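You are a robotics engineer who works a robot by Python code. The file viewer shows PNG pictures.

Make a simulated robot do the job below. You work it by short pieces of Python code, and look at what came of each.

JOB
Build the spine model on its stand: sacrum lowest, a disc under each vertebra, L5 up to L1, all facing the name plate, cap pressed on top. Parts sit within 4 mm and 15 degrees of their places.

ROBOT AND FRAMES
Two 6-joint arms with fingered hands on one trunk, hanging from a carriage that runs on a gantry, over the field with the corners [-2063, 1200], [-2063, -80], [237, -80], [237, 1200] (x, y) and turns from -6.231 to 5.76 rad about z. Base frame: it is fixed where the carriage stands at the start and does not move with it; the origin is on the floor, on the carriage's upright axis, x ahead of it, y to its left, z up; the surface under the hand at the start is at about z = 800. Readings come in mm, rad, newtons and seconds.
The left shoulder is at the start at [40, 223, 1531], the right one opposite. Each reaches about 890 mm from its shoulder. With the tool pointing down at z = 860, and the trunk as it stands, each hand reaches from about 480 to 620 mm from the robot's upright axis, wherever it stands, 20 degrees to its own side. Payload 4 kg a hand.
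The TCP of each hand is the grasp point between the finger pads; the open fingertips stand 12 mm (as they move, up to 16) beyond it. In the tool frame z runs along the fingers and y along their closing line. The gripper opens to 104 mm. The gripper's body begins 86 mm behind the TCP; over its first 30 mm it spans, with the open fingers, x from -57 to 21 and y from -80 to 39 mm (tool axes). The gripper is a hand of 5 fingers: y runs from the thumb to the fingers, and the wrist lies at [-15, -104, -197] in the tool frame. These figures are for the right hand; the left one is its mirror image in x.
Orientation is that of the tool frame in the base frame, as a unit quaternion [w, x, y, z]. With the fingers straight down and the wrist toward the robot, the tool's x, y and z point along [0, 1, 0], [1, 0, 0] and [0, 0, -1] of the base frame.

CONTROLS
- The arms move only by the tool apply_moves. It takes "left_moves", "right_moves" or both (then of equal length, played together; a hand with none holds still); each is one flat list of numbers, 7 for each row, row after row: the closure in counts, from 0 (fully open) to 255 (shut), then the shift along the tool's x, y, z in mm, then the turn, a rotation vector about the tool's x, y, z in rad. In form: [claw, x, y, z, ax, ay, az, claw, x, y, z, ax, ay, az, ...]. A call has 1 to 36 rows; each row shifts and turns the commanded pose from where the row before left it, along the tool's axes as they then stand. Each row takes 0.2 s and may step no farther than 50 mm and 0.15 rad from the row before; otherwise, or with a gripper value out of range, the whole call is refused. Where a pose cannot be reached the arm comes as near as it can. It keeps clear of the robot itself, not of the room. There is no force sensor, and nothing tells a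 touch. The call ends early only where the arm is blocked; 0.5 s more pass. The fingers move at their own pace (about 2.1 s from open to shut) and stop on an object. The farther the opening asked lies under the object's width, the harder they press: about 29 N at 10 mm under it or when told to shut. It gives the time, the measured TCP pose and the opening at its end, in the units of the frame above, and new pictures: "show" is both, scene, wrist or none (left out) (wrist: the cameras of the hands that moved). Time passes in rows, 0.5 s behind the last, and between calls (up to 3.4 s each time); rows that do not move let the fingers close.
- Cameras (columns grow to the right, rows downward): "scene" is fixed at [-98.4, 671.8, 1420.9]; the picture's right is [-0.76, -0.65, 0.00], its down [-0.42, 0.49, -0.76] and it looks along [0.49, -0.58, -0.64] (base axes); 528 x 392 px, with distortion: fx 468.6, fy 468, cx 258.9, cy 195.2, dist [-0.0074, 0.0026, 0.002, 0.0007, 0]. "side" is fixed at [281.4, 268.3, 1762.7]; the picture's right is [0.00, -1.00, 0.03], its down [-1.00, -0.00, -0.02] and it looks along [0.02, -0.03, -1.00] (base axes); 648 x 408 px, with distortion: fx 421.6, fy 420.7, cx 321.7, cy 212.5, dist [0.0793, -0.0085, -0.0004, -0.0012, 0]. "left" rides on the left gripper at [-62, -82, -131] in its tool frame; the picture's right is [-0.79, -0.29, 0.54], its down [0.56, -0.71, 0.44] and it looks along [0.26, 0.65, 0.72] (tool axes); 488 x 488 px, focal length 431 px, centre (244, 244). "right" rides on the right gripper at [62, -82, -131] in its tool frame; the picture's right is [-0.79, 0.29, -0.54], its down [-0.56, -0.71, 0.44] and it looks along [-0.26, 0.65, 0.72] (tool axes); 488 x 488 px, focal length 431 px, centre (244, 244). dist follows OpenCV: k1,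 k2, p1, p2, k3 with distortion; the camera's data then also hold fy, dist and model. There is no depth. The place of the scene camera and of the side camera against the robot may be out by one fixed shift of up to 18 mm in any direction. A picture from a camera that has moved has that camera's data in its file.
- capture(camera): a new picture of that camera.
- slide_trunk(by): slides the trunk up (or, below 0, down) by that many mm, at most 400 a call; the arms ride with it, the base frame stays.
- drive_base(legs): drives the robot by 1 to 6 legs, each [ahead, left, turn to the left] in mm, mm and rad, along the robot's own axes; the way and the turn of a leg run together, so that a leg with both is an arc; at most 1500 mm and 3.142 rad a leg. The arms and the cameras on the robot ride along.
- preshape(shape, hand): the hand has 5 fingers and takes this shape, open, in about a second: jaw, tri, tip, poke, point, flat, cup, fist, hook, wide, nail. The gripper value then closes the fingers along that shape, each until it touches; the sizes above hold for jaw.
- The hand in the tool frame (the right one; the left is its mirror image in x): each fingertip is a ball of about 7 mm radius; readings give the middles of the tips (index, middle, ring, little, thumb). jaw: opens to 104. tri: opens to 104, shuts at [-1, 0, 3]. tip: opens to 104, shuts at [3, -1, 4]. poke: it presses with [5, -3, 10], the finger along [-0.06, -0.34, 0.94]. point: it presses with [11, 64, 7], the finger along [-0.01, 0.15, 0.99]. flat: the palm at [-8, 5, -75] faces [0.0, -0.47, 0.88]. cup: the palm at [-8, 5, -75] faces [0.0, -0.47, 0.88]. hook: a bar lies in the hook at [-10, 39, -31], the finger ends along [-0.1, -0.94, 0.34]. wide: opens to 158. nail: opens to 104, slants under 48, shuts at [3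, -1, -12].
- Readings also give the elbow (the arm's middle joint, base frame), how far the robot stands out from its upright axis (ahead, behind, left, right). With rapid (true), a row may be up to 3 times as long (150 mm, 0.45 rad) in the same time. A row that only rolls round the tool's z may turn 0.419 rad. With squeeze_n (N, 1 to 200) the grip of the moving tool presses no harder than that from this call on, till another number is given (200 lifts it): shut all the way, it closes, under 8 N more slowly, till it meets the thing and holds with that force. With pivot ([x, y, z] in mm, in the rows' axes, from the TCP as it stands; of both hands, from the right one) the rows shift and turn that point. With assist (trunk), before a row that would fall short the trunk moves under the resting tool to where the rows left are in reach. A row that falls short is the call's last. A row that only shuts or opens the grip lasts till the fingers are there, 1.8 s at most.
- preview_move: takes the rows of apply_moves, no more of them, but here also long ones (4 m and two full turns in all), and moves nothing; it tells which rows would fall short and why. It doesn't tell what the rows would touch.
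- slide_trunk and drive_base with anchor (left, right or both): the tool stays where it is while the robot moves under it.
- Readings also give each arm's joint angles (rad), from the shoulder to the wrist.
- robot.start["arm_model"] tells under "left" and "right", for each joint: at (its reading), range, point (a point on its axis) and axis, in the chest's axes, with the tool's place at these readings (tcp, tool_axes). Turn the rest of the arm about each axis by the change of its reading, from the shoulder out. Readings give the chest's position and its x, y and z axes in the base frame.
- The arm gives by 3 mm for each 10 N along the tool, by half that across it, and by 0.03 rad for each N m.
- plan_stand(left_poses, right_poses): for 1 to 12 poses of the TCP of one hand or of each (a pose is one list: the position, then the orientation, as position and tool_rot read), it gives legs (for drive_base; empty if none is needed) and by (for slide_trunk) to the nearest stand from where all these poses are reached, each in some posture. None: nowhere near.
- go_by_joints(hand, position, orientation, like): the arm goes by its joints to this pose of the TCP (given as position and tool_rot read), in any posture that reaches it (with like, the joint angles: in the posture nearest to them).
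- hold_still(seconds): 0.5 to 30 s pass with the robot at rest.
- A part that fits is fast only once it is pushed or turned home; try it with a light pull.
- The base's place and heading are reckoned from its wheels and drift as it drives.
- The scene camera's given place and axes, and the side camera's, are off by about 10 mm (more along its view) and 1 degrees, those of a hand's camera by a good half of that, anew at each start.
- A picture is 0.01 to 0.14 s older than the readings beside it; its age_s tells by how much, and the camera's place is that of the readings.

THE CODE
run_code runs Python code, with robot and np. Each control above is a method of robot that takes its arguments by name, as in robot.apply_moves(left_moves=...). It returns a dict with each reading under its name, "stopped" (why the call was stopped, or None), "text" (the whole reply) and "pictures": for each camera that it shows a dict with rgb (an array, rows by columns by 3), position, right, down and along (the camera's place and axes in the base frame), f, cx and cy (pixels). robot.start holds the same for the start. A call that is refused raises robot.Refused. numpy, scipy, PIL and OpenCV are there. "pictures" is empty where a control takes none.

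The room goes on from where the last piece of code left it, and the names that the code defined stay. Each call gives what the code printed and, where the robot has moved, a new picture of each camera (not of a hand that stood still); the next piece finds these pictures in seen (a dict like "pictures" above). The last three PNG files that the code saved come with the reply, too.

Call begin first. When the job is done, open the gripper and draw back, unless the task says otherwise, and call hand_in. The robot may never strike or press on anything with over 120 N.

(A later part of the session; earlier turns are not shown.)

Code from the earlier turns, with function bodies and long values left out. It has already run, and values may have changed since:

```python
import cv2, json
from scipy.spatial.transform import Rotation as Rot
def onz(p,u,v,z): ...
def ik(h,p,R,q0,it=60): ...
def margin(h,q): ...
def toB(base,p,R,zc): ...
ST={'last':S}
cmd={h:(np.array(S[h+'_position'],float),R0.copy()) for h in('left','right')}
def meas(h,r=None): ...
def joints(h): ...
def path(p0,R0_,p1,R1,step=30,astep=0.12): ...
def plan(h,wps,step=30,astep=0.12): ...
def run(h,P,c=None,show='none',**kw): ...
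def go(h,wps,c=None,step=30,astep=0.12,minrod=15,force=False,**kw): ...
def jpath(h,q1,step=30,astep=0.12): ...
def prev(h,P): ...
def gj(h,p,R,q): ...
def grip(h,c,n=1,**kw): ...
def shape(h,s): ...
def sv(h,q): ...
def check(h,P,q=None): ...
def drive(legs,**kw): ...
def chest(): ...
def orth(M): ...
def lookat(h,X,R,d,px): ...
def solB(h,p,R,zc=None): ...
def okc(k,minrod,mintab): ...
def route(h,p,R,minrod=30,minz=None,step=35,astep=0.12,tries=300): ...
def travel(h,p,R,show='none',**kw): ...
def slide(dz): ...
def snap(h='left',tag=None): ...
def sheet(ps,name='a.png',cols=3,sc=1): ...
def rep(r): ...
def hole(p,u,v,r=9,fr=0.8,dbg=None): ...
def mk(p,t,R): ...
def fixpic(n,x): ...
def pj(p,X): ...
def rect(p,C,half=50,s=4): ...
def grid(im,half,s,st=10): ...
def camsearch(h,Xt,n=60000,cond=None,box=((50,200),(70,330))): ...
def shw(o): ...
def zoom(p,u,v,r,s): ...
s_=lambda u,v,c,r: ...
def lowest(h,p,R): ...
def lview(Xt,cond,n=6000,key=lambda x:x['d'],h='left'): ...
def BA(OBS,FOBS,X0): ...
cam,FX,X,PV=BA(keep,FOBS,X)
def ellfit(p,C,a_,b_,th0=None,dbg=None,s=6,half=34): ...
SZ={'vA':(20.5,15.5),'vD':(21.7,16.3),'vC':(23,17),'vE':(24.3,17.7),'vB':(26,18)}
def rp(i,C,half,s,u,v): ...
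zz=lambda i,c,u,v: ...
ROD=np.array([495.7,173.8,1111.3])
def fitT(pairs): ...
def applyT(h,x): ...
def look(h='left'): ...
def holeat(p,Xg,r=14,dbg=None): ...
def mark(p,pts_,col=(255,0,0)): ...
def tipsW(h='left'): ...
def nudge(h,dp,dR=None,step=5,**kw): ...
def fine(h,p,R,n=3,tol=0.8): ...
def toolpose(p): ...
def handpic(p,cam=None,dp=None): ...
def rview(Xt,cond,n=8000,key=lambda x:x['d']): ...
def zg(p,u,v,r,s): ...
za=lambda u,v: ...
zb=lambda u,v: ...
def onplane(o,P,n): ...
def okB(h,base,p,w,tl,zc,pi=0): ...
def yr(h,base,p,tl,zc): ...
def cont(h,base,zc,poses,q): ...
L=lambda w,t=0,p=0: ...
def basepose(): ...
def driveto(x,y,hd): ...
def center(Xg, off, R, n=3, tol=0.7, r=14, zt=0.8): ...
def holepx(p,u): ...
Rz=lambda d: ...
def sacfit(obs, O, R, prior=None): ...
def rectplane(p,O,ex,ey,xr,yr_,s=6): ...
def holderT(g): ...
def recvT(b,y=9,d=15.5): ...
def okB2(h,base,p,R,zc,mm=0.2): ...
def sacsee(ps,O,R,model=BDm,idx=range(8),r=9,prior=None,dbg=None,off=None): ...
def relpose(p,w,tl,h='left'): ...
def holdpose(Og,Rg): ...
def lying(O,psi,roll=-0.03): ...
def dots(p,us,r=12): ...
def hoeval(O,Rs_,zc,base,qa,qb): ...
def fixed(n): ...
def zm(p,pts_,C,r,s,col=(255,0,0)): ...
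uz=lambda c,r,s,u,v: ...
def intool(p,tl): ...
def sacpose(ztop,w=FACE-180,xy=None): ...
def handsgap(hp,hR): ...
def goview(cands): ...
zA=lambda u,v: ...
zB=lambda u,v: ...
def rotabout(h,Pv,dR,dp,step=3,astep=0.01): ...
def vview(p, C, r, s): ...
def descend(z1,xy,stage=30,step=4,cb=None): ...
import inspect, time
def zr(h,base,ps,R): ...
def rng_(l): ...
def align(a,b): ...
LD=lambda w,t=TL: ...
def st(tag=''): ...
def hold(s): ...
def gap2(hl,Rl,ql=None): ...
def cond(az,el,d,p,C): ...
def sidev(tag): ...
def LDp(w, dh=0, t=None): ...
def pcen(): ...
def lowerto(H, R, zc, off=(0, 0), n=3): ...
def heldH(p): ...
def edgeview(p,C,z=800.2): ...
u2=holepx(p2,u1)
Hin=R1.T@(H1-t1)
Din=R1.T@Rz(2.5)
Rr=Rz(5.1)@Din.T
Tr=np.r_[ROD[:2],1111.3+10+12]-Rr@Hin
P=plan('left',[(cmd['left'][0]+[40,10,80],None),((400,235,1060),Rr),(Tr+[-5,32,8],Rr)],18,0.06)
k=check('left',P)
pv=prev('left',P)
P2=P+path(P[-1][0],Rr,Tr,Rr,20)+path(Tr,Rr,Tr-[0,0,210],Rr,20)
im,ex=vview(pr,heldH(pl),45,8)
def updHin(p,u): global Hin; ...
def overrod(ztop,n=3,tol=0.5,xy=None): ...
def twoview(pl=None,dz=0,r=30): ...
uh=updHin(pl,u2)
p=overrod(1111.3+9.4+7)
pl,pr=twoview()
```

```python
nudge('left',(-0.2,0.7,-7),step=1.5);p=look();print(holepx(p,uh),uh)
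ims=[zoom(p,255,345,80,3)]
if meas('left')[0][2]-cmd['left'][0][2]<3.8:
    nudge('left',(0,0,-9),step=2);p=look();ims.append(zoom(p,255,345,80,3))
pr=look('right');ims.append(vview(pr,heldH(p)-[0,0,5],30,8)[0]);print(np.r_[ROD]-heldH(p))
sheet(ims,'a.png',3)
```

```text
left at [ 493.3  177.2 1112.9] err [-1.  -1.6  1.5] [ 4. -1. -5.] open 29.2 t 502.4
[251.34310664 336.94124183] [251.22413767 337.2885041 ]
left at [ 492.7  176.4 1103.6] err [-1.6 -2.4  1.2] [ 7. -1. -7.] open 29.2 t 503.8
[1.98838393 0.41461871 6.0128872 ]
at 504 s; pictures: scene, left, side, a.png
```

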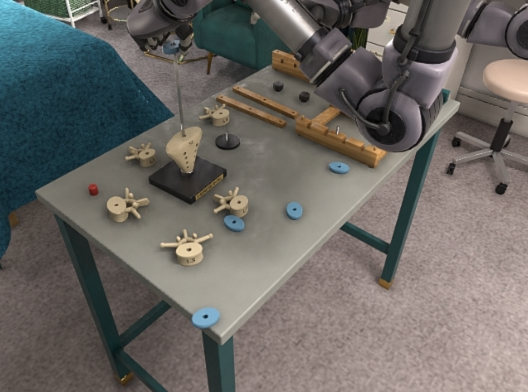

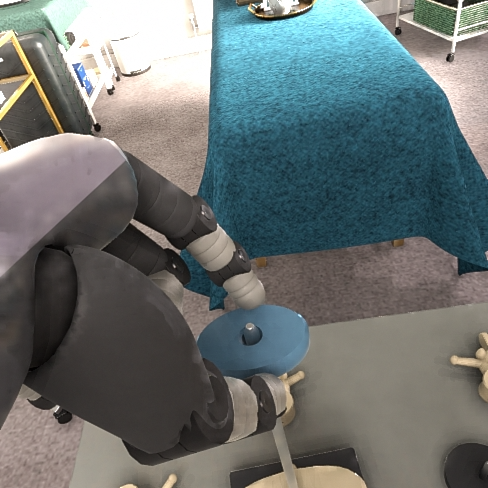

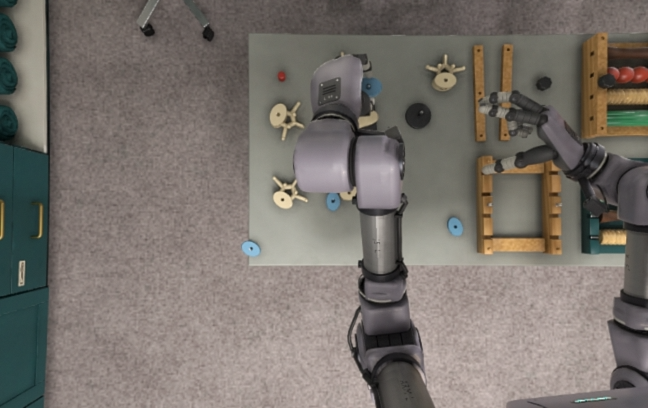

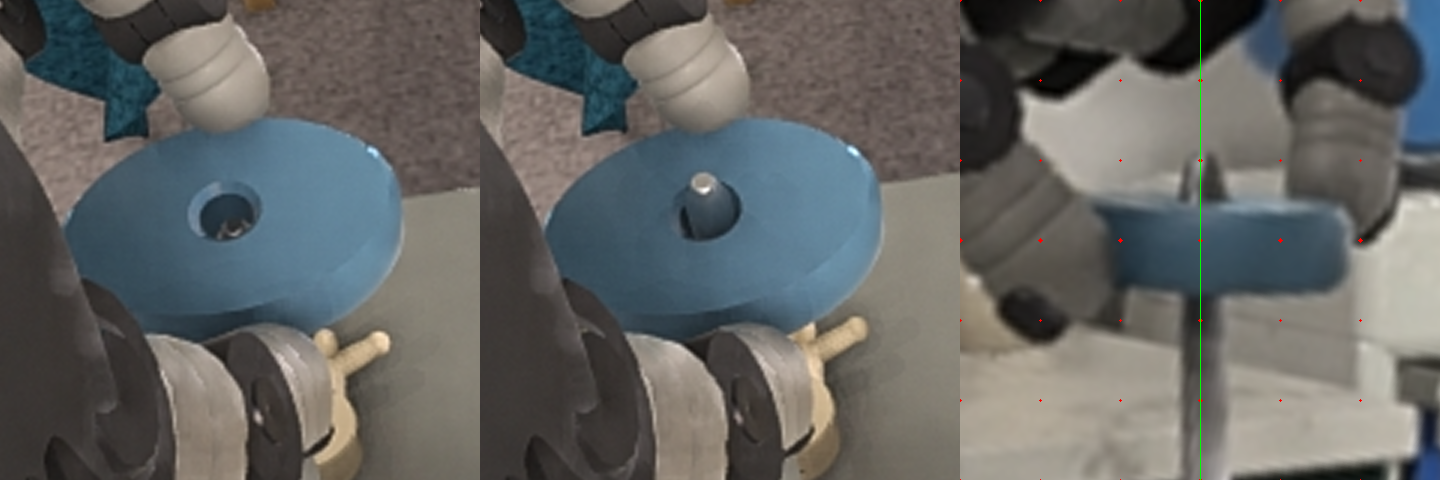

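```python
descend(931,(494.3,177.1),stage=36,step=6)
p=look();pr=look('right');print(heldH(p),ST['last']['left_opening'])
sheet([p['rgb'],vview(pr,heldH(p)-[0,0,5],45,6)[0]],'a.png',2)
```

```text
{'err': 0.0, 'margin': 0.35, 'rod': 25, 'fing': 5, 'tab': 171, 'dq': 0.07, 'sv': 0.351, 'q': array([-0.09, -0.03,  1.72,  0.38, -0.84,  0.08])} every row is in reach
[[494.4, 177.0, 1067.2], [494.3, 178.7, 1032.4], [496.2, 176.2, 997.1], [496.2, 178.6, 959.9], [493.8, 176.2, 933.1]]
[493.72488199 173.09352805 934.26118613] 28.7
at 512 s; pictures: scene, left, side, a.png
```

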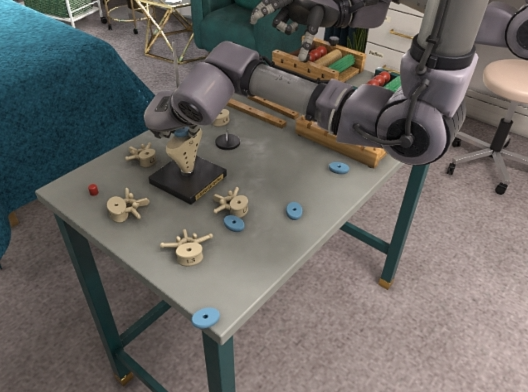

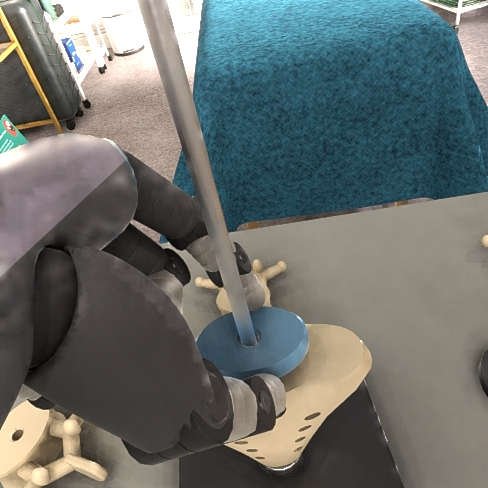

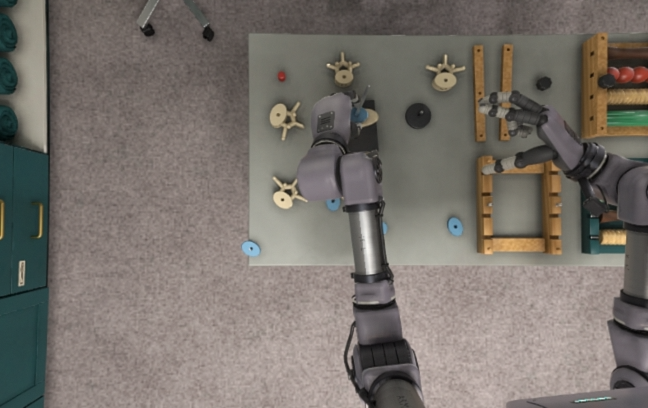

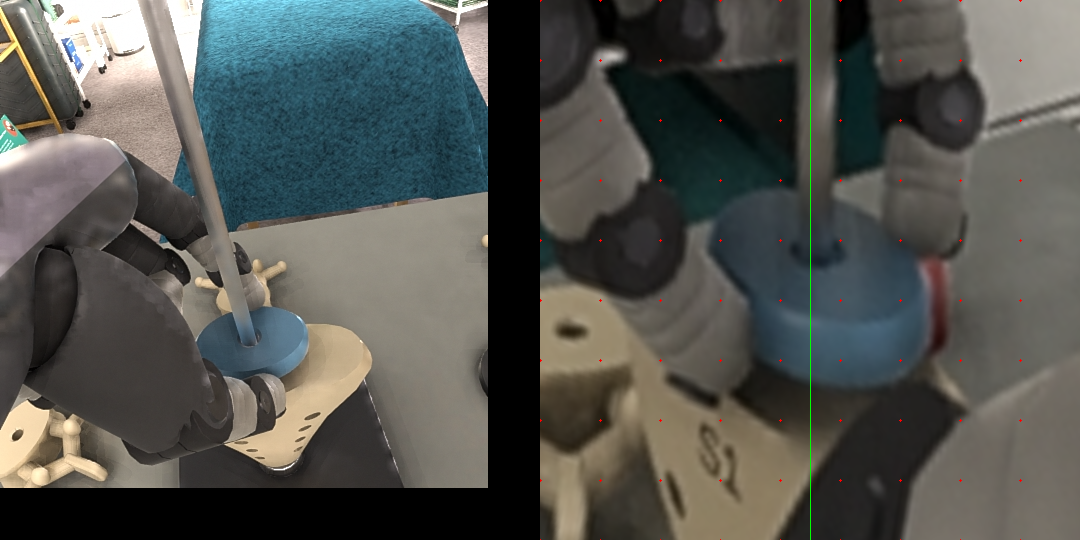

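```python
nudge('left',(0.5,0.3,-5),step=2);pa=look()
for c in (185,170,150,130): grip('left',c,2)
pb=look()
nudge('left',(0,8,16),step=5);nudge('left',(-5,55,25),step=12)
pc=look();dbg=[];e=ellfit(pc,np.r_[ROD[:2],925],21.5,15,95,dbg=dbg);print(e)
sheet([zoom(pa,265,355,100,2.4),zoom(pb,265,355,100,2.4),dbg[0]],'a.png',3)
```

```text
left at [494.7 176.5 928.3] err [ 1.  -1.9  3.8] [ 4. -1. -7.] open 28.7 t 513.2
left at [494.8 176.6 928.6] err [ 1.1 -1.8  4.1] [ 7. -0. -4.] open 28.4 t 514.0
left at [494.8 176.5 928.6] err [ 1.1 -1.9  4.1] [ 4. -0. -4.] open 35.1 t 515.1
left at [494.8 176.6 928.6] err [ 1.1 -1.8  4.1] [ 7. -0. -4.] open 41.4 t 515.9
left at [494.8 176.6 928.6] err [ 1.1 -1.8  4.1] [ 4. -0. -4.] open 49.3 t 516.9
left at [496.  185.  943.5] err [ 2.3 -1.4  3. ] [ 4. -0. -4.] open 48.9 t 518.1
left at [490.5 238.6 966.7] err [ 1.8 -2.8  1.2] [ 4. -1. -7.] open 48.9 t 519.7
[497.07605453 174.34791303  93.00475196  43.87525182  29.8538756 ]
at 520 s; pictures: scene, left, side, a.png
```

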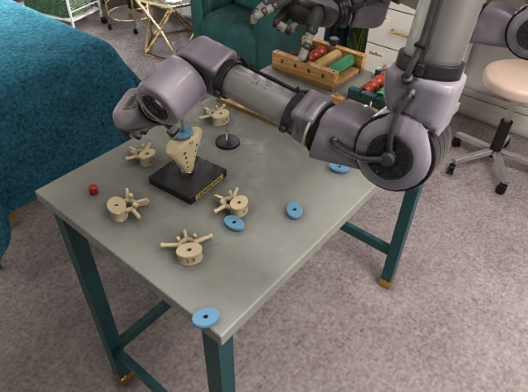

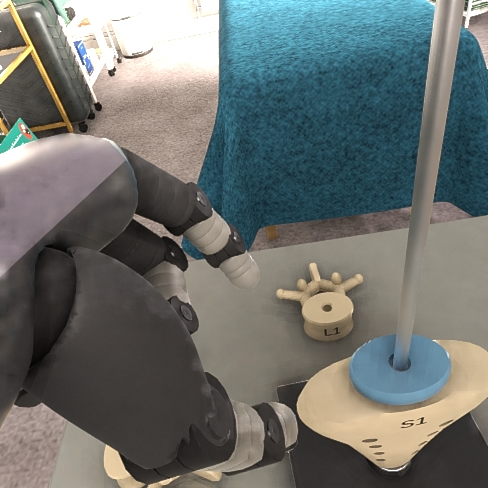

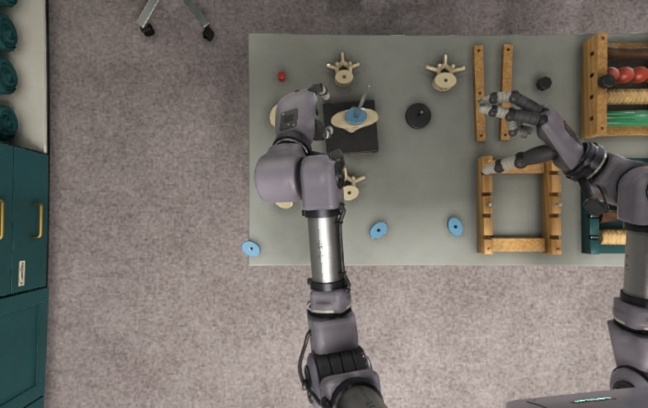

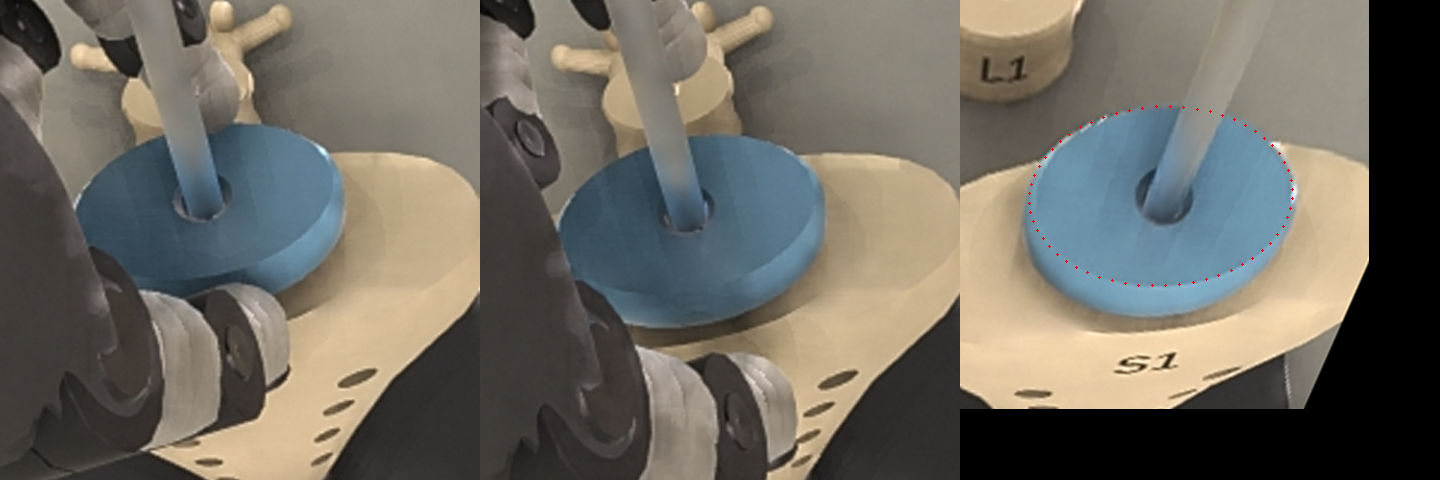

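```python
print(ST['last']['text'])
TV=24
def bsearch(h,poses,xs=range(-140,161,40),ys=range(-60,241,50),hs=range(-60,41,10),zs=(1410,1440,1470,1500,1530),top=8,ref=None):
    out=[];ref=ref or basepose()
    for x in xs:
        for y in ys:
            for hd in hs:
                for zc in zs:
                    sc=9
                    for p,R in poses:
                        qs=okB2(h,(x,y,hd),p,R,zc)
                        if not qs: sc=-1;break
                        sc=min(sc,max(min(margin(h,q),abs(sv(h,q))*2,q[1]+0.35) for q in qs))
                    if sc>0: out.append((round(sc,2),(x,y,hd),zc))
    out.sort(key=lambda o:-min(o[0],0.4)+0.0003*np.hypot(o[1][0]-ref[0],o[1][1]-ref[1])+0.001*abs(o[1][2]-ref[2]));return out[:top]
R=L(-22.5,TV)
t0=time.time();print(bsearch('left',[(X['vB']+[0,0,-7],R),(X['vB']+[0,0,100],R)],top=12),time.time()-t0)
```

```text
time: 519.7
left_position: [490.5, 238.6, 966.7]
left_tool_rot: [0.216, 0.621, 0.747, -0.1]
left_opening: 48.9
left_shape: tip
left_fingertips: [[-7.7, 30.9, 4.7], [10.6, -4.4, -46.4], [26.1, -6.8, -54.7], [41.9, -9.8, -62.2], [0.2, -32.5, 3.4]]
left_joint angles: [-0.094, 0.171, 0.0, 1.815, 0.515, -0.897, 0.171]
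left_elbow: [39.5, 222.8, 1126.9]
right_position: [417.3, -28.3, 1078.1]
right_tool_rot: [-0.23, 0.389, 0.759, 0.468]
right_opening: 103.5
right_shape: tri
right_fingertips: [[10.8, 57.6, 2.8], [-10.2, 59.3, 3.9], [-26.4, -6.5, -56.6], [-41.5, -10.6, -62.4], [-0.3, -59.4, 1.8]]
right_joint angles: [-0.321, -0.106, 0.0, 2.082, 1.295, -1.005, -0.524]
right_elbow: [18.8, -250.1, 1136.0]
left joints allow a turn about the tool's z of: [2.443, -2.094]
trunk travel left (down, up): [-721.0, 79.0]
robot x, y, heading: [33.8, -60.4, 0.118]
stands out: [536.0, 97.0, 381.0, 284.0]
chest position: [35.5, -59.7, 1467.8]
chest axes: [[0.9927, 0.1205, -0.0002], [-0.1205, 0.9927, -0.0001], [0.0001, 0.0001, 1.0]]
[(np.float64(0.46), (60, -60, 0), 1410), (np.float64(0.49), (60, -10, 10), 1410), (np.float64(0.4), (20, -60, -10), 1410), (np.float64(0.49), (100, -60, 10), 1410), (np.float64(0.46), (20, -10, 0), 1410), (np.float64(0.57), (60, -10, 0), 1410), (np.float64(0.47), (60, -10, 0), 1440), (np.float64(0.47), (60, -60, -10), 1410), (np.float64(0.4), (60, -60, -10), 1440), (np.float64(0.54), (100, -60, 0), 1410), (np.float64(0.46), (100, -60, 0), 1440), (np.float64(0.61), (100, -10, 10), 1410)] 5.600343227386475
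at 520 s; pictures: none, as the robot has not moved
```

```python
P=plan('left',[((455,320,1000),L(-15,TV))],20,0.08);k=check('left',P);print(k,prev('left',P));run('left',P)
shape('left','tri')
ok=None
for pr_,w,tl in [((520,-290,1180),25,30),((500,-300,1160),30,30),((480,-330,1160),30,30)]:
    pp,RR=relpose(pr_,w,tl,'right')
    try:
        P=route('right',pp,RR,minrod=60,tries=60);pv=prev('right',P);print(pp,check('right',P),pv)
        if 'every' in pv: ok=P;break
    except RuntimeError as e: print(e)
run('right',ok)
driveto(60,-10,0);slide(1440-chest()[0][2])
print(meas('left')[0],meas('right')[0])
```

```text
{'err': 0.0, 'margin': 0.65, 'rod': 98, 'fing': 80, 'tab': 211, 'dq': 0.1, 'sv': 0.376, 'q': array([ 0.04,  0.57,  1.72,  1.13, -1.21, -0.21])} every row is in reach
left at [ 452.8  320.8 1001.5] err [-2.2  0.8  1.5] [ 2. -4. -1.] open 48.9 t 521.5
[ 586.77863162 -284.77130377 1180.        ] {'err': 0.0001, 'margin': 0.35, 'rod': 281, 'fing': 209, 'tab': 266, 'dq': 0.16, 'sv': 0.316, 'q': array([ 0.39,  0.59,  1.83,  1.25, -1.57,  0.1 ])} every row is in reach
right at [ 585.3 -283.6 1179.2] err [-1.5  1.2 -0.8] [ 6. -1. -5.] open 103.5 t 525.2
[60.9, -8.7, 0.001] [60.3, -11.8, 1467.3] None
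[ 60.3 -11.8   0.1]
trunk [59.6, -12.5, 1441.9] [ 0.4  0.  -0.2] None
[520.2 317.  976.6] [ 580.2 -300.8 1152.8]
at 528 s; pictures: scene, right, left, side
```

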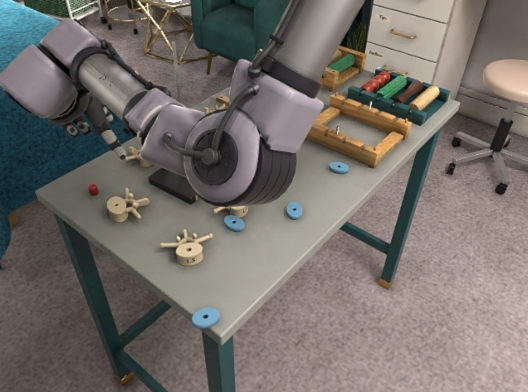

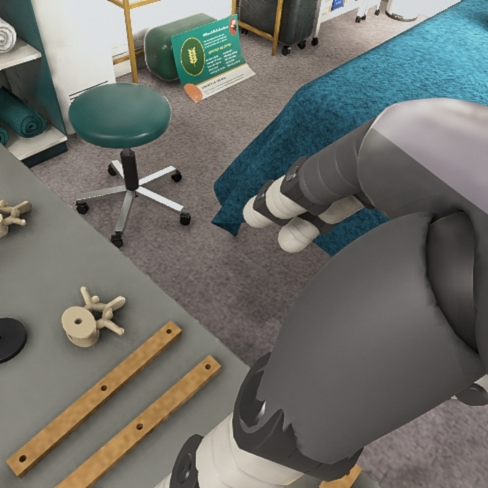

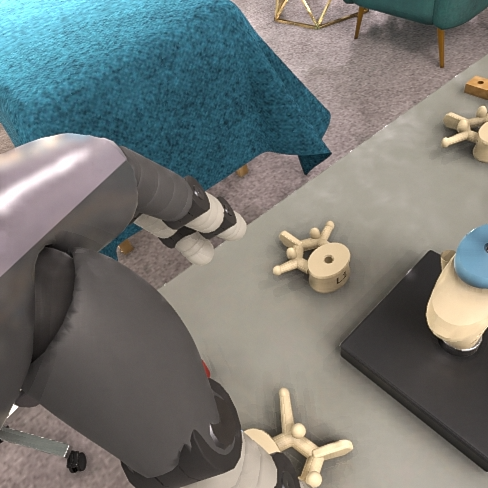

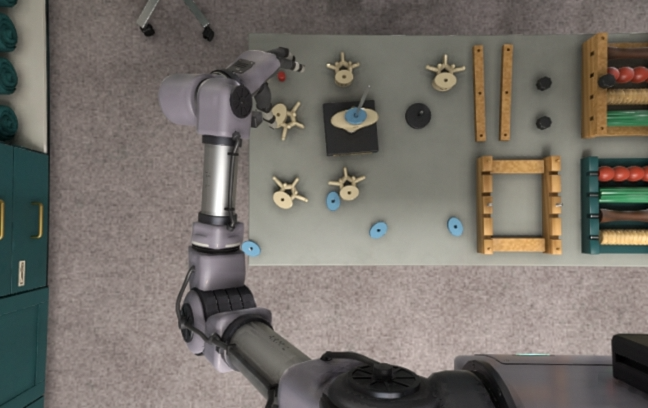

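```python
k_='vB';R=L(-22.5,TV);T=X[k_]+[0,0,32]
grip('left',60,1,squeeze_n=7)
P=plan('left',[(T+[0,0,50],R),(T,R)],20,0.1);k=check('left',P);pv=prev('left',P);print(k,pv);assert k['err']<0.002 and 'every' in pv
run('left',P)
p=look();H,u=holeat(p,X[k_]);dbg=[];e=ellfit(p,H,*SZ[k_],157.5,dbg=dbg);print(H,u,e)
print(np.array(ST['last']['left_fingertips']).tolist())
sheet([p['rgb'],dbg[0],rect(p,H,60,4)],'a.png',3)
```

```text
left at [520.2 317.  976.4] err [ 0.4  0.  -0.4] [0. 0. 0.] open 79.5 t 531.8
{'err': 0.0, 'margin': 0.82, 'rod': 160, 'fing': 150, 'tab': 100, 'dq': 0.08, 'sv': 0.29, 'q': array([ 0.16,  0.46,  1.24,  1.17, -1.11, -0.62])} every row is in reach
left at [522.3 337.1 857. ] err [ 0.7 -2.1 -0.8] [-1. -0.  1.] open 81.4 t 533.8
[521.17565964 339.02380411 825.77366472] (np.float64(253.2820139346992), np.float64(379.17405919992535)) [521.50082832 338.85989493 158.62237666  51.85453653  35.03425124]
[[-11.0, 46.7, 4.2], [9.3, 47.4, 4.1], [25.5, -7.3, -55.1], [41.9, -9.8, -62.2], [-0.1, -47.3, 2.8]]
at 534 s; pictures: scene, left, side, a.png
```

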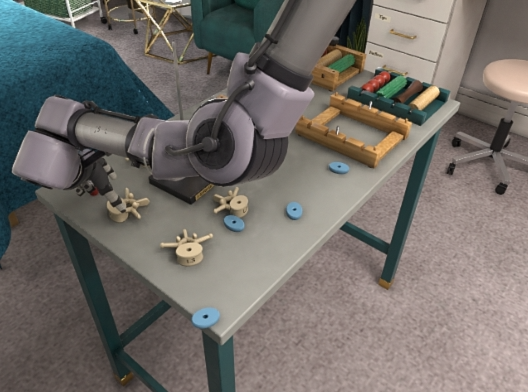

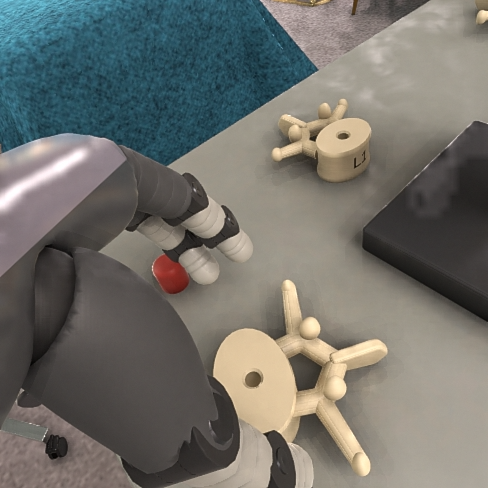

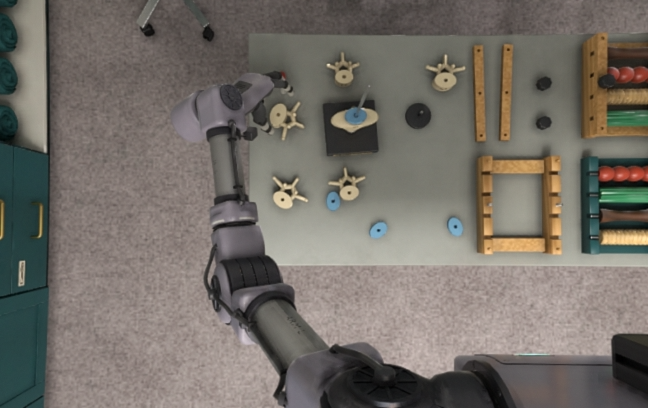

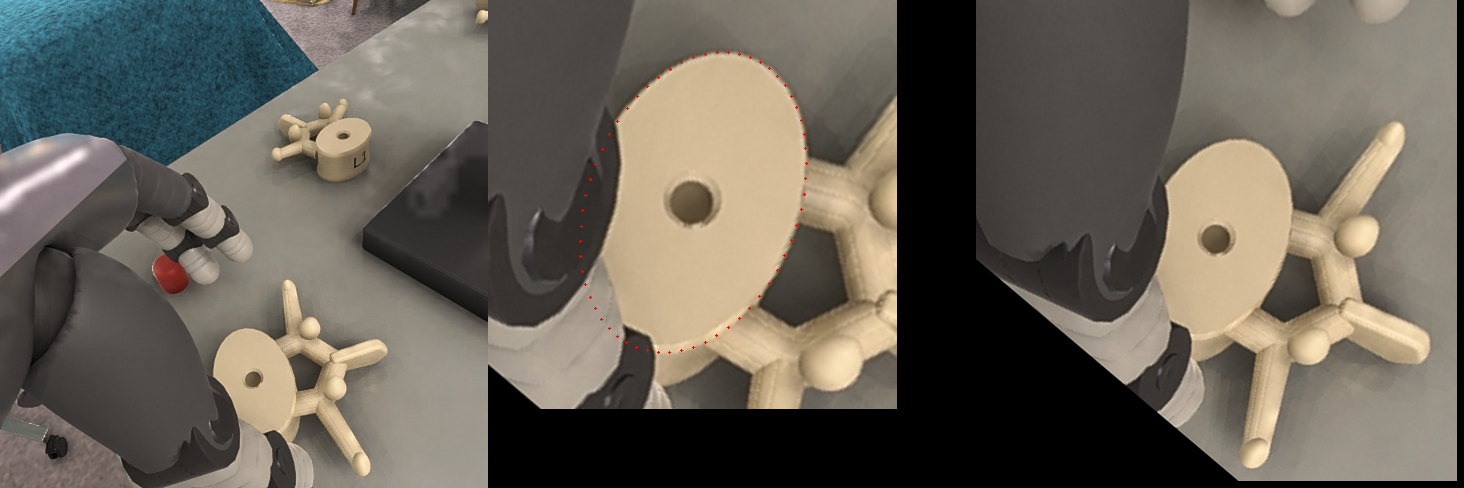

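```python
PV=np.array([0.3,-3.0,3.5])
def vgrasp(H,w,c,zc=816.8,sq=7):
    R=L(w,TV);v=ST['verb'];ST['verb']=False
    grip('left',c,1,squeeze_n=sq)
    go('left',[(np.r_[H[:2],zc+20]-R@PV,R)],step=10)
    p,H=center(H,np.array([0,0,zc+17-H[2]])-R@PV,R,n=2,zt=2,tol=1.0)
    nudge('left',(0,0,-12),step=4)
    p,H=center(H,np.array([0,0,zc+2-H[2]])-R@PV,R,n=2,zt=1.3,tol=1.0)
    t,_=toolpose(p);nudge('left',(0,0,np.clip(zc-(t+R@PV)[2],-3,0)),step=2)
    p0=look();H0,u0=holeat(p0,H);t,Rt=toolpose(p0);print('pre',H0.round(1),(Rt.T@(H0-t)).round(1),tipsW()[[0,1,4],2].round(1));ST['verb']=v
    return p0,H0
def vclose(p0,H0,k_,major,sq=7,c=None):
    global Hin,Din,uh
    v=ST['verb'];ST['verb']=False
    if c: grip('left',c,1)
    grip('left',255,4,squeeze_n=sq);print('open',ST['last']['left_opening'],np.array(ST['last']['left_fingertips'])[[0,1,4]].tolist())
    p1=look();H1,u1=holeat(p1,H0);dbg=[];e=ellfit(p1,H1,*SZ[k_],major,dbg=dbg);t1,R1=toolpose(p1);Hin=R1.T@(H1-t1);print('closed',H1.round(1),e.round(1),np.round(u1,1),Hin.round(1))
    nudge('left',(0,0,9),step=3);p2=look();u2=holepx(p2,u1);hold(2);p3=look();uh=holepx(p3,u2);print(u2.round(1),uh.round(1),ST['last']['left_opening'])
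    sheet([zoom(x,275,345,120,2) for x in(p0,p1,p3)]+dbg,'a.png',4);ST['verb']=v
    return p1,H1,e
p0,H0=vgrasp(H,-21.7,82)
p1,H1,e=vclose(p0,H0,'vB',158,c=110)
```

```text
hole [520.8 339.2 825.8] e [-0.3  2.4 -1.2] rot [1. 2. 5.]
  hole [522.3 338.9 825.8] e [ 0.3 -1.7 -1.7] rot [2. 3. 6.]
  hole [521.2 339.1 825.8] e [0.8 0.  0.2] rot [2. 2. 2.]
  hole [520.7 339.3 825.8] e [-0.5 -0.5 -2.2] rot [ 2.  2. -4.]
  hole [521.5 339.  825.8] e [-0.3  0.2 -0.2] rot [ 2.  2. -5.]
pre [522.1 340.4 825.8] [-2.5 -2.  -5. ] [820.1 812.7 817.2]
open 44.9 [[-7.9, 27.9, 4.3], [10.0, 29.0, 4.1], [0.2, -33.1, 3.0]]
closed [522.7 340.6 825.8] [523.1 340.7 157.5  52.2  35.1] [241.2 338.9] [-2.1 -1.7 -5.2]
[240.9 339. ] [241.  338.7] 45.1
at 545 s; pictures: scene, left, side, a.png
```

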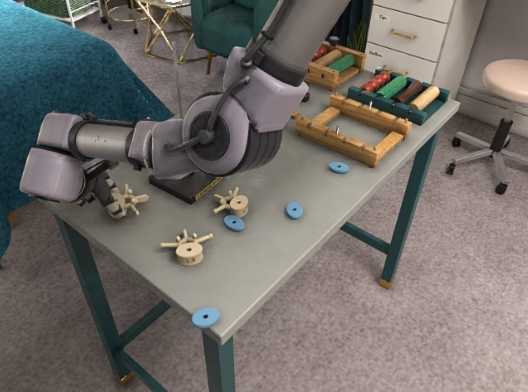

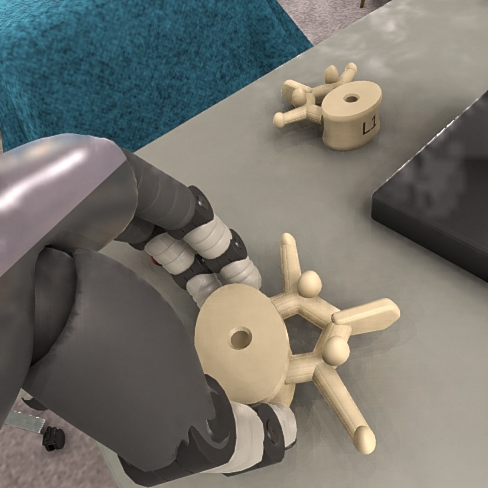

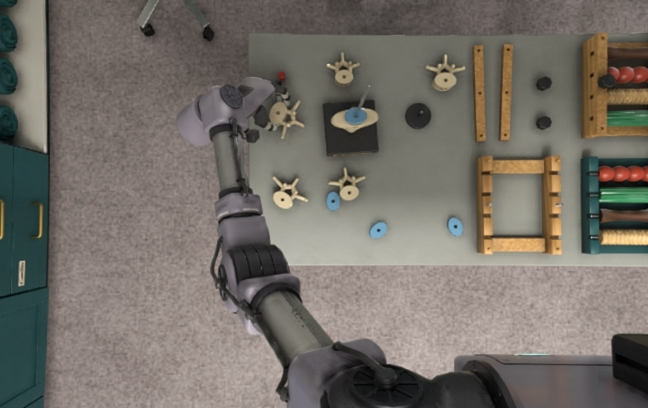

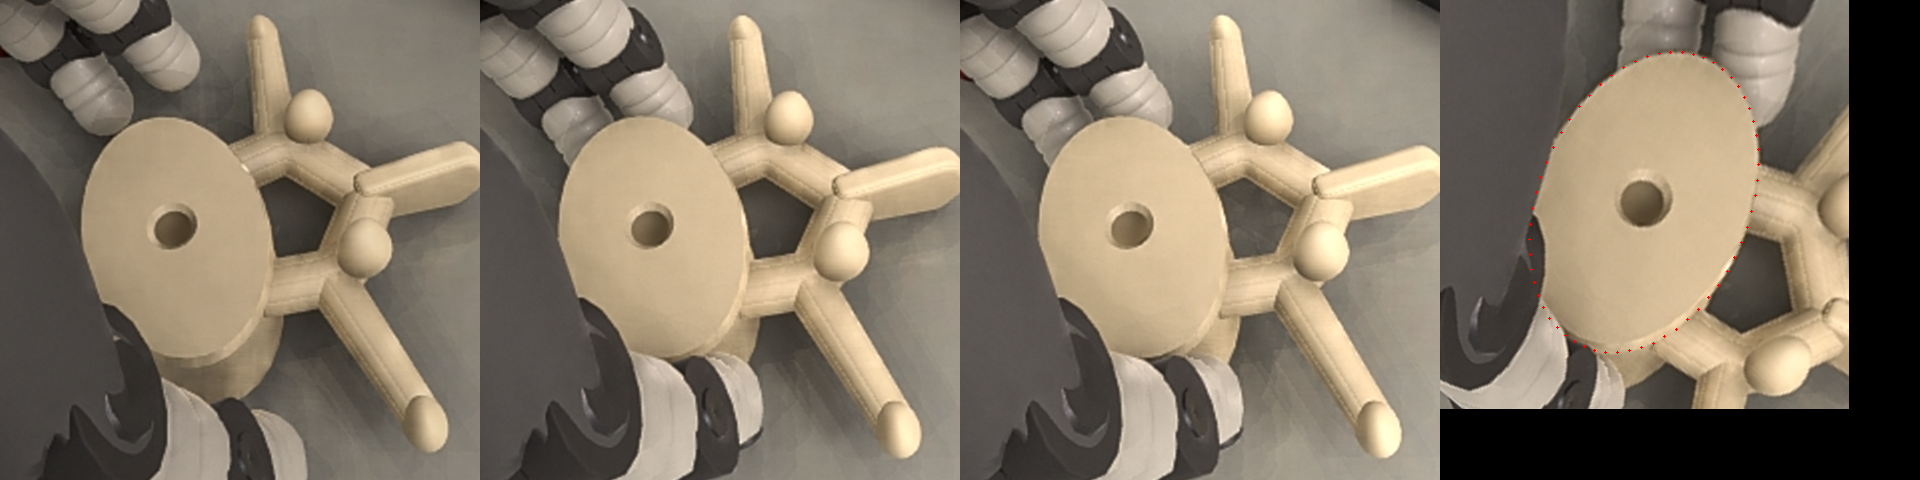

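```python
t1,R1=toolpose(p1);Din=R1.T@Rz(157.5-90-180);Rr=Rz(5.1)@Din.T
Rw=lambda f:Rz(f-180)@Din.T      # hand orientation for the held part facing f
def sim(h,q,steps):
    # steps: list of (base,zc,p,R); interpolate, return worst numbers
    o=[]
    for a,b in zip(steps[:-1],steps[1:]):
        rv=Rot.from_matrix(a[3].T@b[3]).as_rotvec();n=int(max(4,np.linalg.norm(np.array(a[2])-b[2])/20,np.linalg.norm(rv)/0.08,np.abs(np.array(a[0])-b[0])[:2].max()/20,abs(a[0][2]-b[0][2])/2,abs(a[1]-b[1])/20))
        oo=[]
        for t in np.linspace(0,1,n+1)[1:]:
            I=lambda x,y:np.array(x,float)*(1-t)+np.array(y,float)*t
            q,e=ik(h,*toB(I(a[0],b[0]),I(a[2],b[2]),a[3]@Rot.from_rotvec(rv*t).as_matrix(),I(a[1],b[1])),q);oo.append((e,margin(h,q),abs(sv(h,q)),q[1]))
        oo=np.array(oo);o.append((round(oo[:,0].max(),3),*oo[:,1:].min(0).round(2).tolist()))
    return o,q
B0=basepose();B1=(-108,-60,-16);z0=chest()[0][2];pc,Rc_=cmd['left']
Ttop=np.r_[ROD[:2],1111.3+26+12]-Rr@Hin
for W,f,zc in [((400,290,960),130,1500),((390,300,930),130,1480),((400,300,1000),130,1520),((390,280,1000),140,1520)]:
    W=np.array(W,float)
    st_=[(B0,z0,pc,Rc_),(B0,z0,pc+[-20,0,60],Rc_),(B0,z0,W,Rw(f)),(B0,zc,W,Rw(f)),((B1[0],B1[1],B0[2]),zc,W,Rw(f)),(B1,zc,W,Rw(f)),(B1,1531,W,Rw(f)),(B1,1531,Ttop+[-70,20,0],Rr),(B1,1531,Ttop,Rr),(B1,1531,Ttop-[0,0,200],Rr)]
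    print(W,f,zc,sim('left',joints('left'),st_)[0])
```

```text
[400. 290. 960.] 130 1500 [(np.float64(0.0), 0.85, 0.28, 0.45), (np.float64(0.0), 0.34, 0.33, 0.11), (np.float64(0.0), 0.39, 0.37, 0.08), (np.float64(0.0), 0.5, 0.38, 0.1), (np.float64(0.0), 0.62, 0.35, 0.22), (np.float64(0.0), 0.77, 0.31, 0.46), (np.float64(0.0), 0.24, 0.34, -0.03), (np.float64(0.0), 0.25, 0.48, -0.02), (np.float64(0.0), 0.33, 0.31, -0.02)]
[390. 300. 930.] 130 1480 [(np.float64(0.0), 0.85, 0.28, 0.45), (np.float64(0.0), 0.44, 0.32, 0.14), (np.float64(0.0), 0.47, 0.36, 0.12), (np.float64(0.0), 0.54, 0.37, 0.14), (np.float64(0.0), 0.65, 0.32, 0.25), (np.float64(0.0), 0.75, 0.25, 0.44), (np.float64(0.0), 0.24, 0.3, -0.03), (np.float64(0.0), 0.25, 0.48, -0.02), (np.float64(0.0), 0.33, 0.31, -0.02)]
[ 400.  300. 1000.] 130 1520 [(np.float64(0.0), 0.85, 0.28, 0.45), (np.float64(0.0), 0.22, 0.29, 0.19), (np.float64(0.0), 0.28, 0.32, 0.14), (np.float64(0.0), 0.51, 0.4, 0.15), (np.float64(0.0), 0.66, 0.35, 0.26), (np.float64(0.0), 0.72, 0.35, 0.57), (np.float64(0.0), 0.24, 0.38, -0.03), (np.float64(0.0), 0.25, 0.48, -0.02), (np.float64(0.0), 0.33, 0.31, -0.02)]
[ 390.  280. 1000.] 140 1520 [(np.float64(0.0), 0.85, 0.28, 0.45), (np.float64(0.0), 0.22, 0.32, -0.08), (np.float64(0.0), 0.28, 0.35, -0.07), (np.float64(0.0), 0.38, 0.36, -0.02), (np.float64(0.0), 0.54, 0.39, 0.14), (np.float64(0.0), 0.73, 0.38, 0.43), (np.float64(0.0), 0.24, 0.4, -0.03), (np.float64(0.0), 0.25, 0.48, -0.02), (np.float64(0.0), 0.33, 0.31, -0.02)]
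at 545 s; pictures: none, as the robot has not moved
```

```python
def gop(wps,step=20,astep=0.08,minrod=15,h='left'):
    P=plan(h,wps,step,astep);k=check(h,P);pv=prev(h,P)
    if k['err']>0.002 or k['rod']<minrod or k['dq']>0.4 or 'every' not in pv: raise RuntimeError(str(k)+pv)
    return run(h,P)
def held(tag=''):
    p=look();u=holepx(p,uh);print(tag,'held px',(u-uh).round(1),'open',ST['last']['left_opening']);return p
def slideA(dz):
    r=robot.slide_trunk(by=float(dz),anchor='left');ST['last']=r
    cmd['right']=(cmd['right'][0]+[0,0,dz],cmd['right'][1]);print('trunk',r['chest position'],(meas('left')[0]-cmd['left'][0]).round(1),r['stopped']);cmd['left']=meas('left');return r
def driveA(x,y,hd):
    bx,by,h0=basepose();d=Rot.from_euler('z',-h0,degrees=True).apply([x-bx,y-by,0]);legs=[]
    if np.hypot(d[0],d[1])>4: legs.append([float(d[0]),float(d[1]),0.])
    if abs(hd-h0)>0.5: legs.append([0.,0.,float(np.radians(hd-h0))])
    a=meas('left')[0];r=drive(legs,anchor='left');print(np.round(basepose(),1),(meas('left')[0]-a).round(1));return r
W=np.array([390,300,930.])
gop([(pc+[-20,0,60],None),(W,Rw(130))]);held()
slideA(1480-chest()[0][2]);held()
driveA(*B1);held()
slideA(1531-chest()[0][2]);p=held()
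```

```text
left at [390.2 300.  929.3] err [ 0.2  0.  -0.7] [-3.  3. -1.] open 44.7 t 549.5
 held px [-1.7  1. ] open 44.7
trunk [60.0, -12.1, 1478.1] [-0.6 -0.7 -1.4] None
 held px [1.8 0.2] open 44.2
[-105.6, -57.4, -0.275] [-102.2, -58.9, 1476.8] None
[-102.2  -58.9  -15.7] [-1.8  3.2 -0.4]
 held px [0.8 2.1] open 43.9
trunk [-100.5, -57.9, 1530.7] [ 0.2  0.  -0.3] None
 held px [-1.1  2.7] open 44.4
at 559 s; pictures: scene, right, left, side
```

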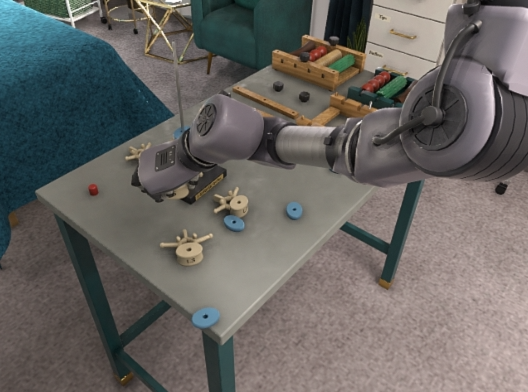

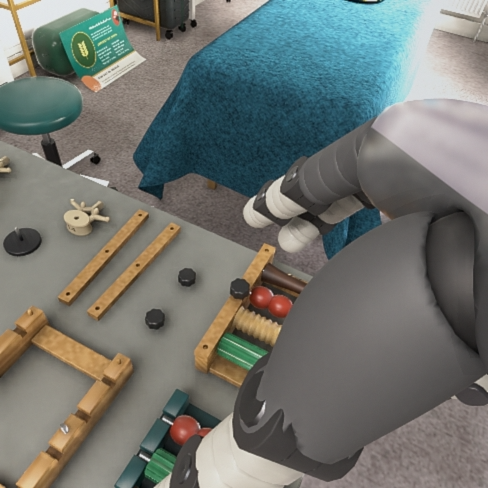

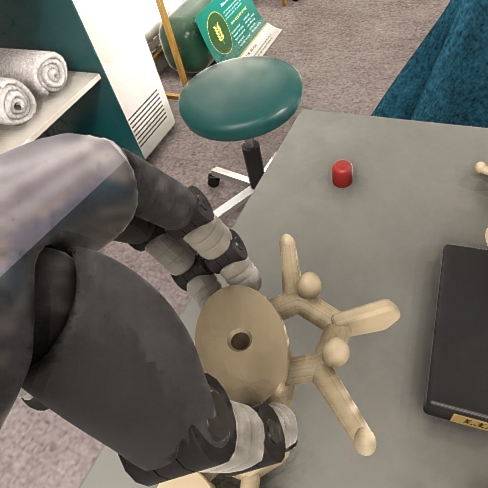

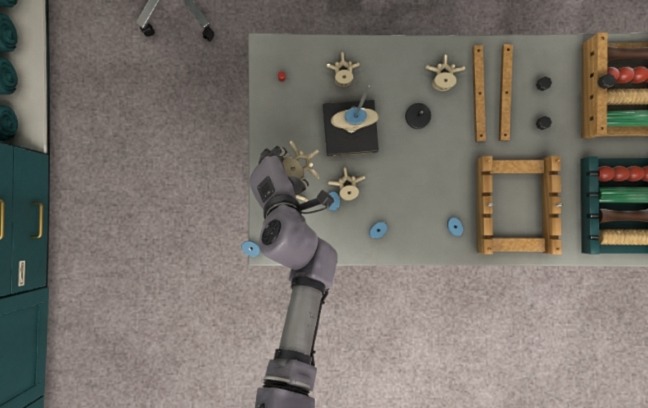

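```python
gop([(Ttop+[-92,25,0],Rr)]);gop([(Ttop+[-60,25,0],Rr)],step=12)
pl=held();Hh=heldH(pl)
sheet([mark(pl,[ROD]),zm(pl,[ROD],ROD,25,10)],'a.png',2)
```

```text
left at [ 403.9  199.9 1145.2] err [ 0.1 -0.6  1.5] [-0. -6. -2.] open 44.4 t 561.7
left at [ 435.5  200.8 1145.8] err [-0.3  0.3  2.1] [-2. -8. -5.] open 44.4 t 562.6
 held px [0.2 0.1] open 44.4
zoom centre [415. 402.] r 25 s 10
at 563 s; pictures: scene, left, side, a.png
```

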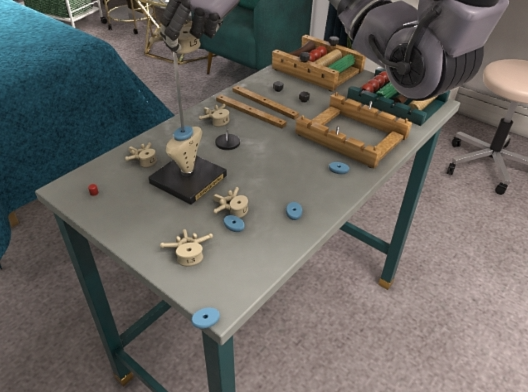

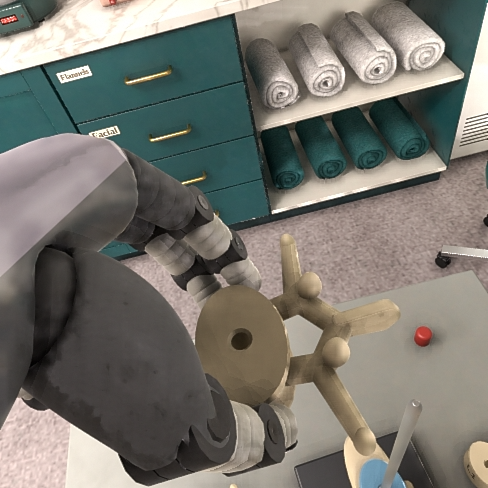

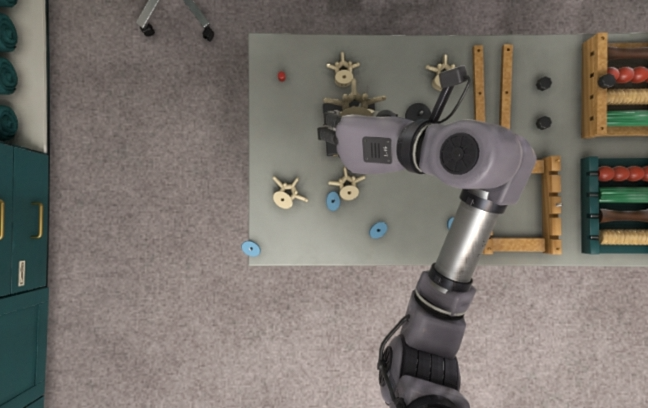

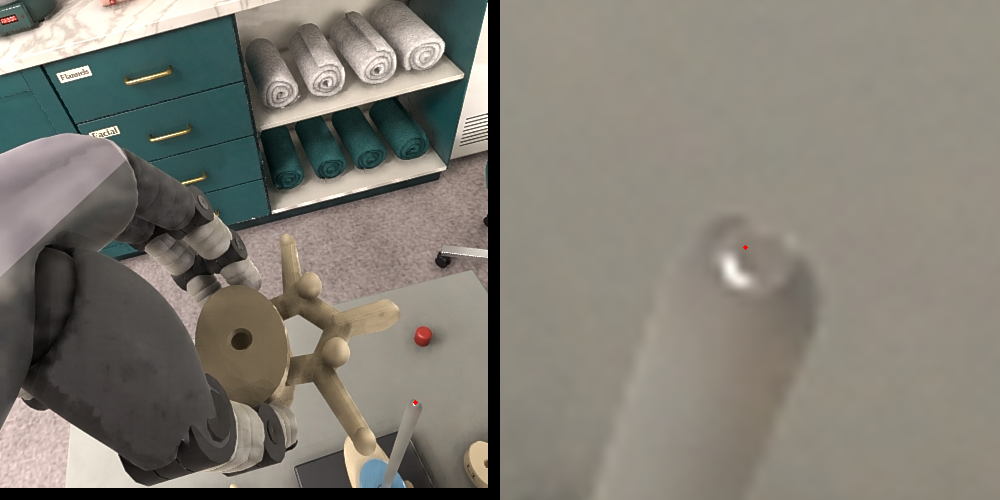

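```python
rt=onz(pl,415.7,402.8,1111.3);print(rt)
uh=updHin(pl,uh);print(Hin)
rxy=(rt[:2]+ROD[:2])/2
Rr=Rz(5.1)@Din.T
p=look();t,Rt=toolpose(p);er=Rot.from_matrix(Rr@Rt.T);print(er.as_rotvec()*1000)
e=np.r_[rxy,1111.3+25.6+9]-heldH(p);nudge('left',e,er.as_matrix(),step=10)
p=overrod(1111.3+25.6+4,xy=rxy,n=2,tol=0.9)
def leftline(pl,lo=-200):
    Hh=heldH(pl);d=Hh-pl['position'];d[2]=0;d/=np.linalg.norm(d);ex=np.cross(d,[0,0,1.]);print('left ex',ex.round(2))
    b=rectplane(pl,Hh,ex,np.array([0,0,1.]),(-20,20),(lo,10),4);cv2.line(b,(80,0),(80,2000),(0,255,0),1);return b
sc=fixed('scene');c=pj(sc,ROD)
sheet([leftline(p),zoom(p,265,380,108,3.8),zoom(sc,c[0],c[1],40,10)],'a.png',3)
```

```text
[ 495.95990302  173.26559833 1111.3       ]
[-2.05228802 -1.68770847 -5.24735322]
[0.05828832 3.77904219 1.81586834]
left at [ 494.6  176.4 1141.7] err [-2.4  1.1  3. ] [  0. -12.  -6.] open 44.6 t 564.6
  e [ 1.3 -0.3 -5.3]
  e [ 0.7  0.2 -0.7]
left ex [ 0.98  0.17 -0.  ]
at 565 s; pictures: scene, left, side
```

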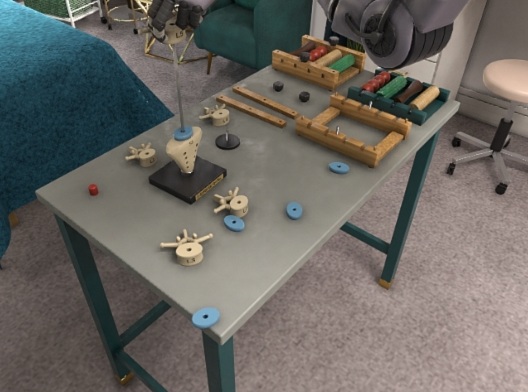

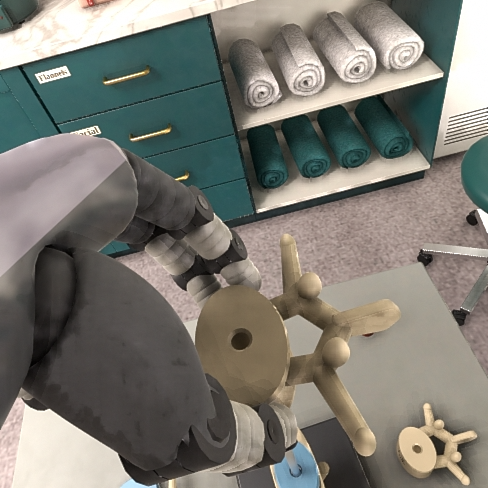

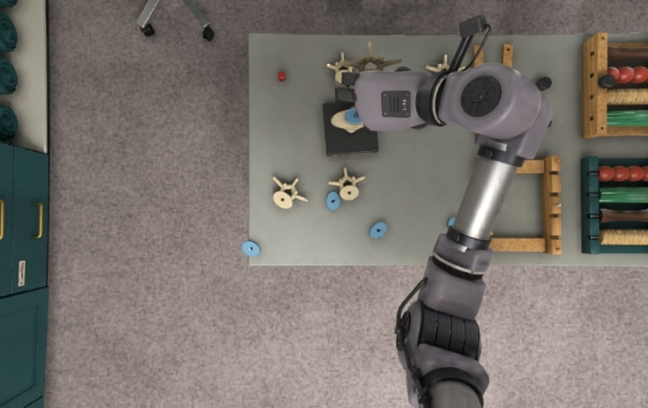

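```python
sheet([leftline(p,-230)[200:],zoom(sc,c[0],c[1],38,10)],'a.png',2)
print(heldH(p),c)
```

```text
left ex [ 0.98  0.17 -0.  ]
[ 495.151711    173.37029359 1141.58035421] [172.73150601  40.95475748]
at 565 s; pictures: a.png
```

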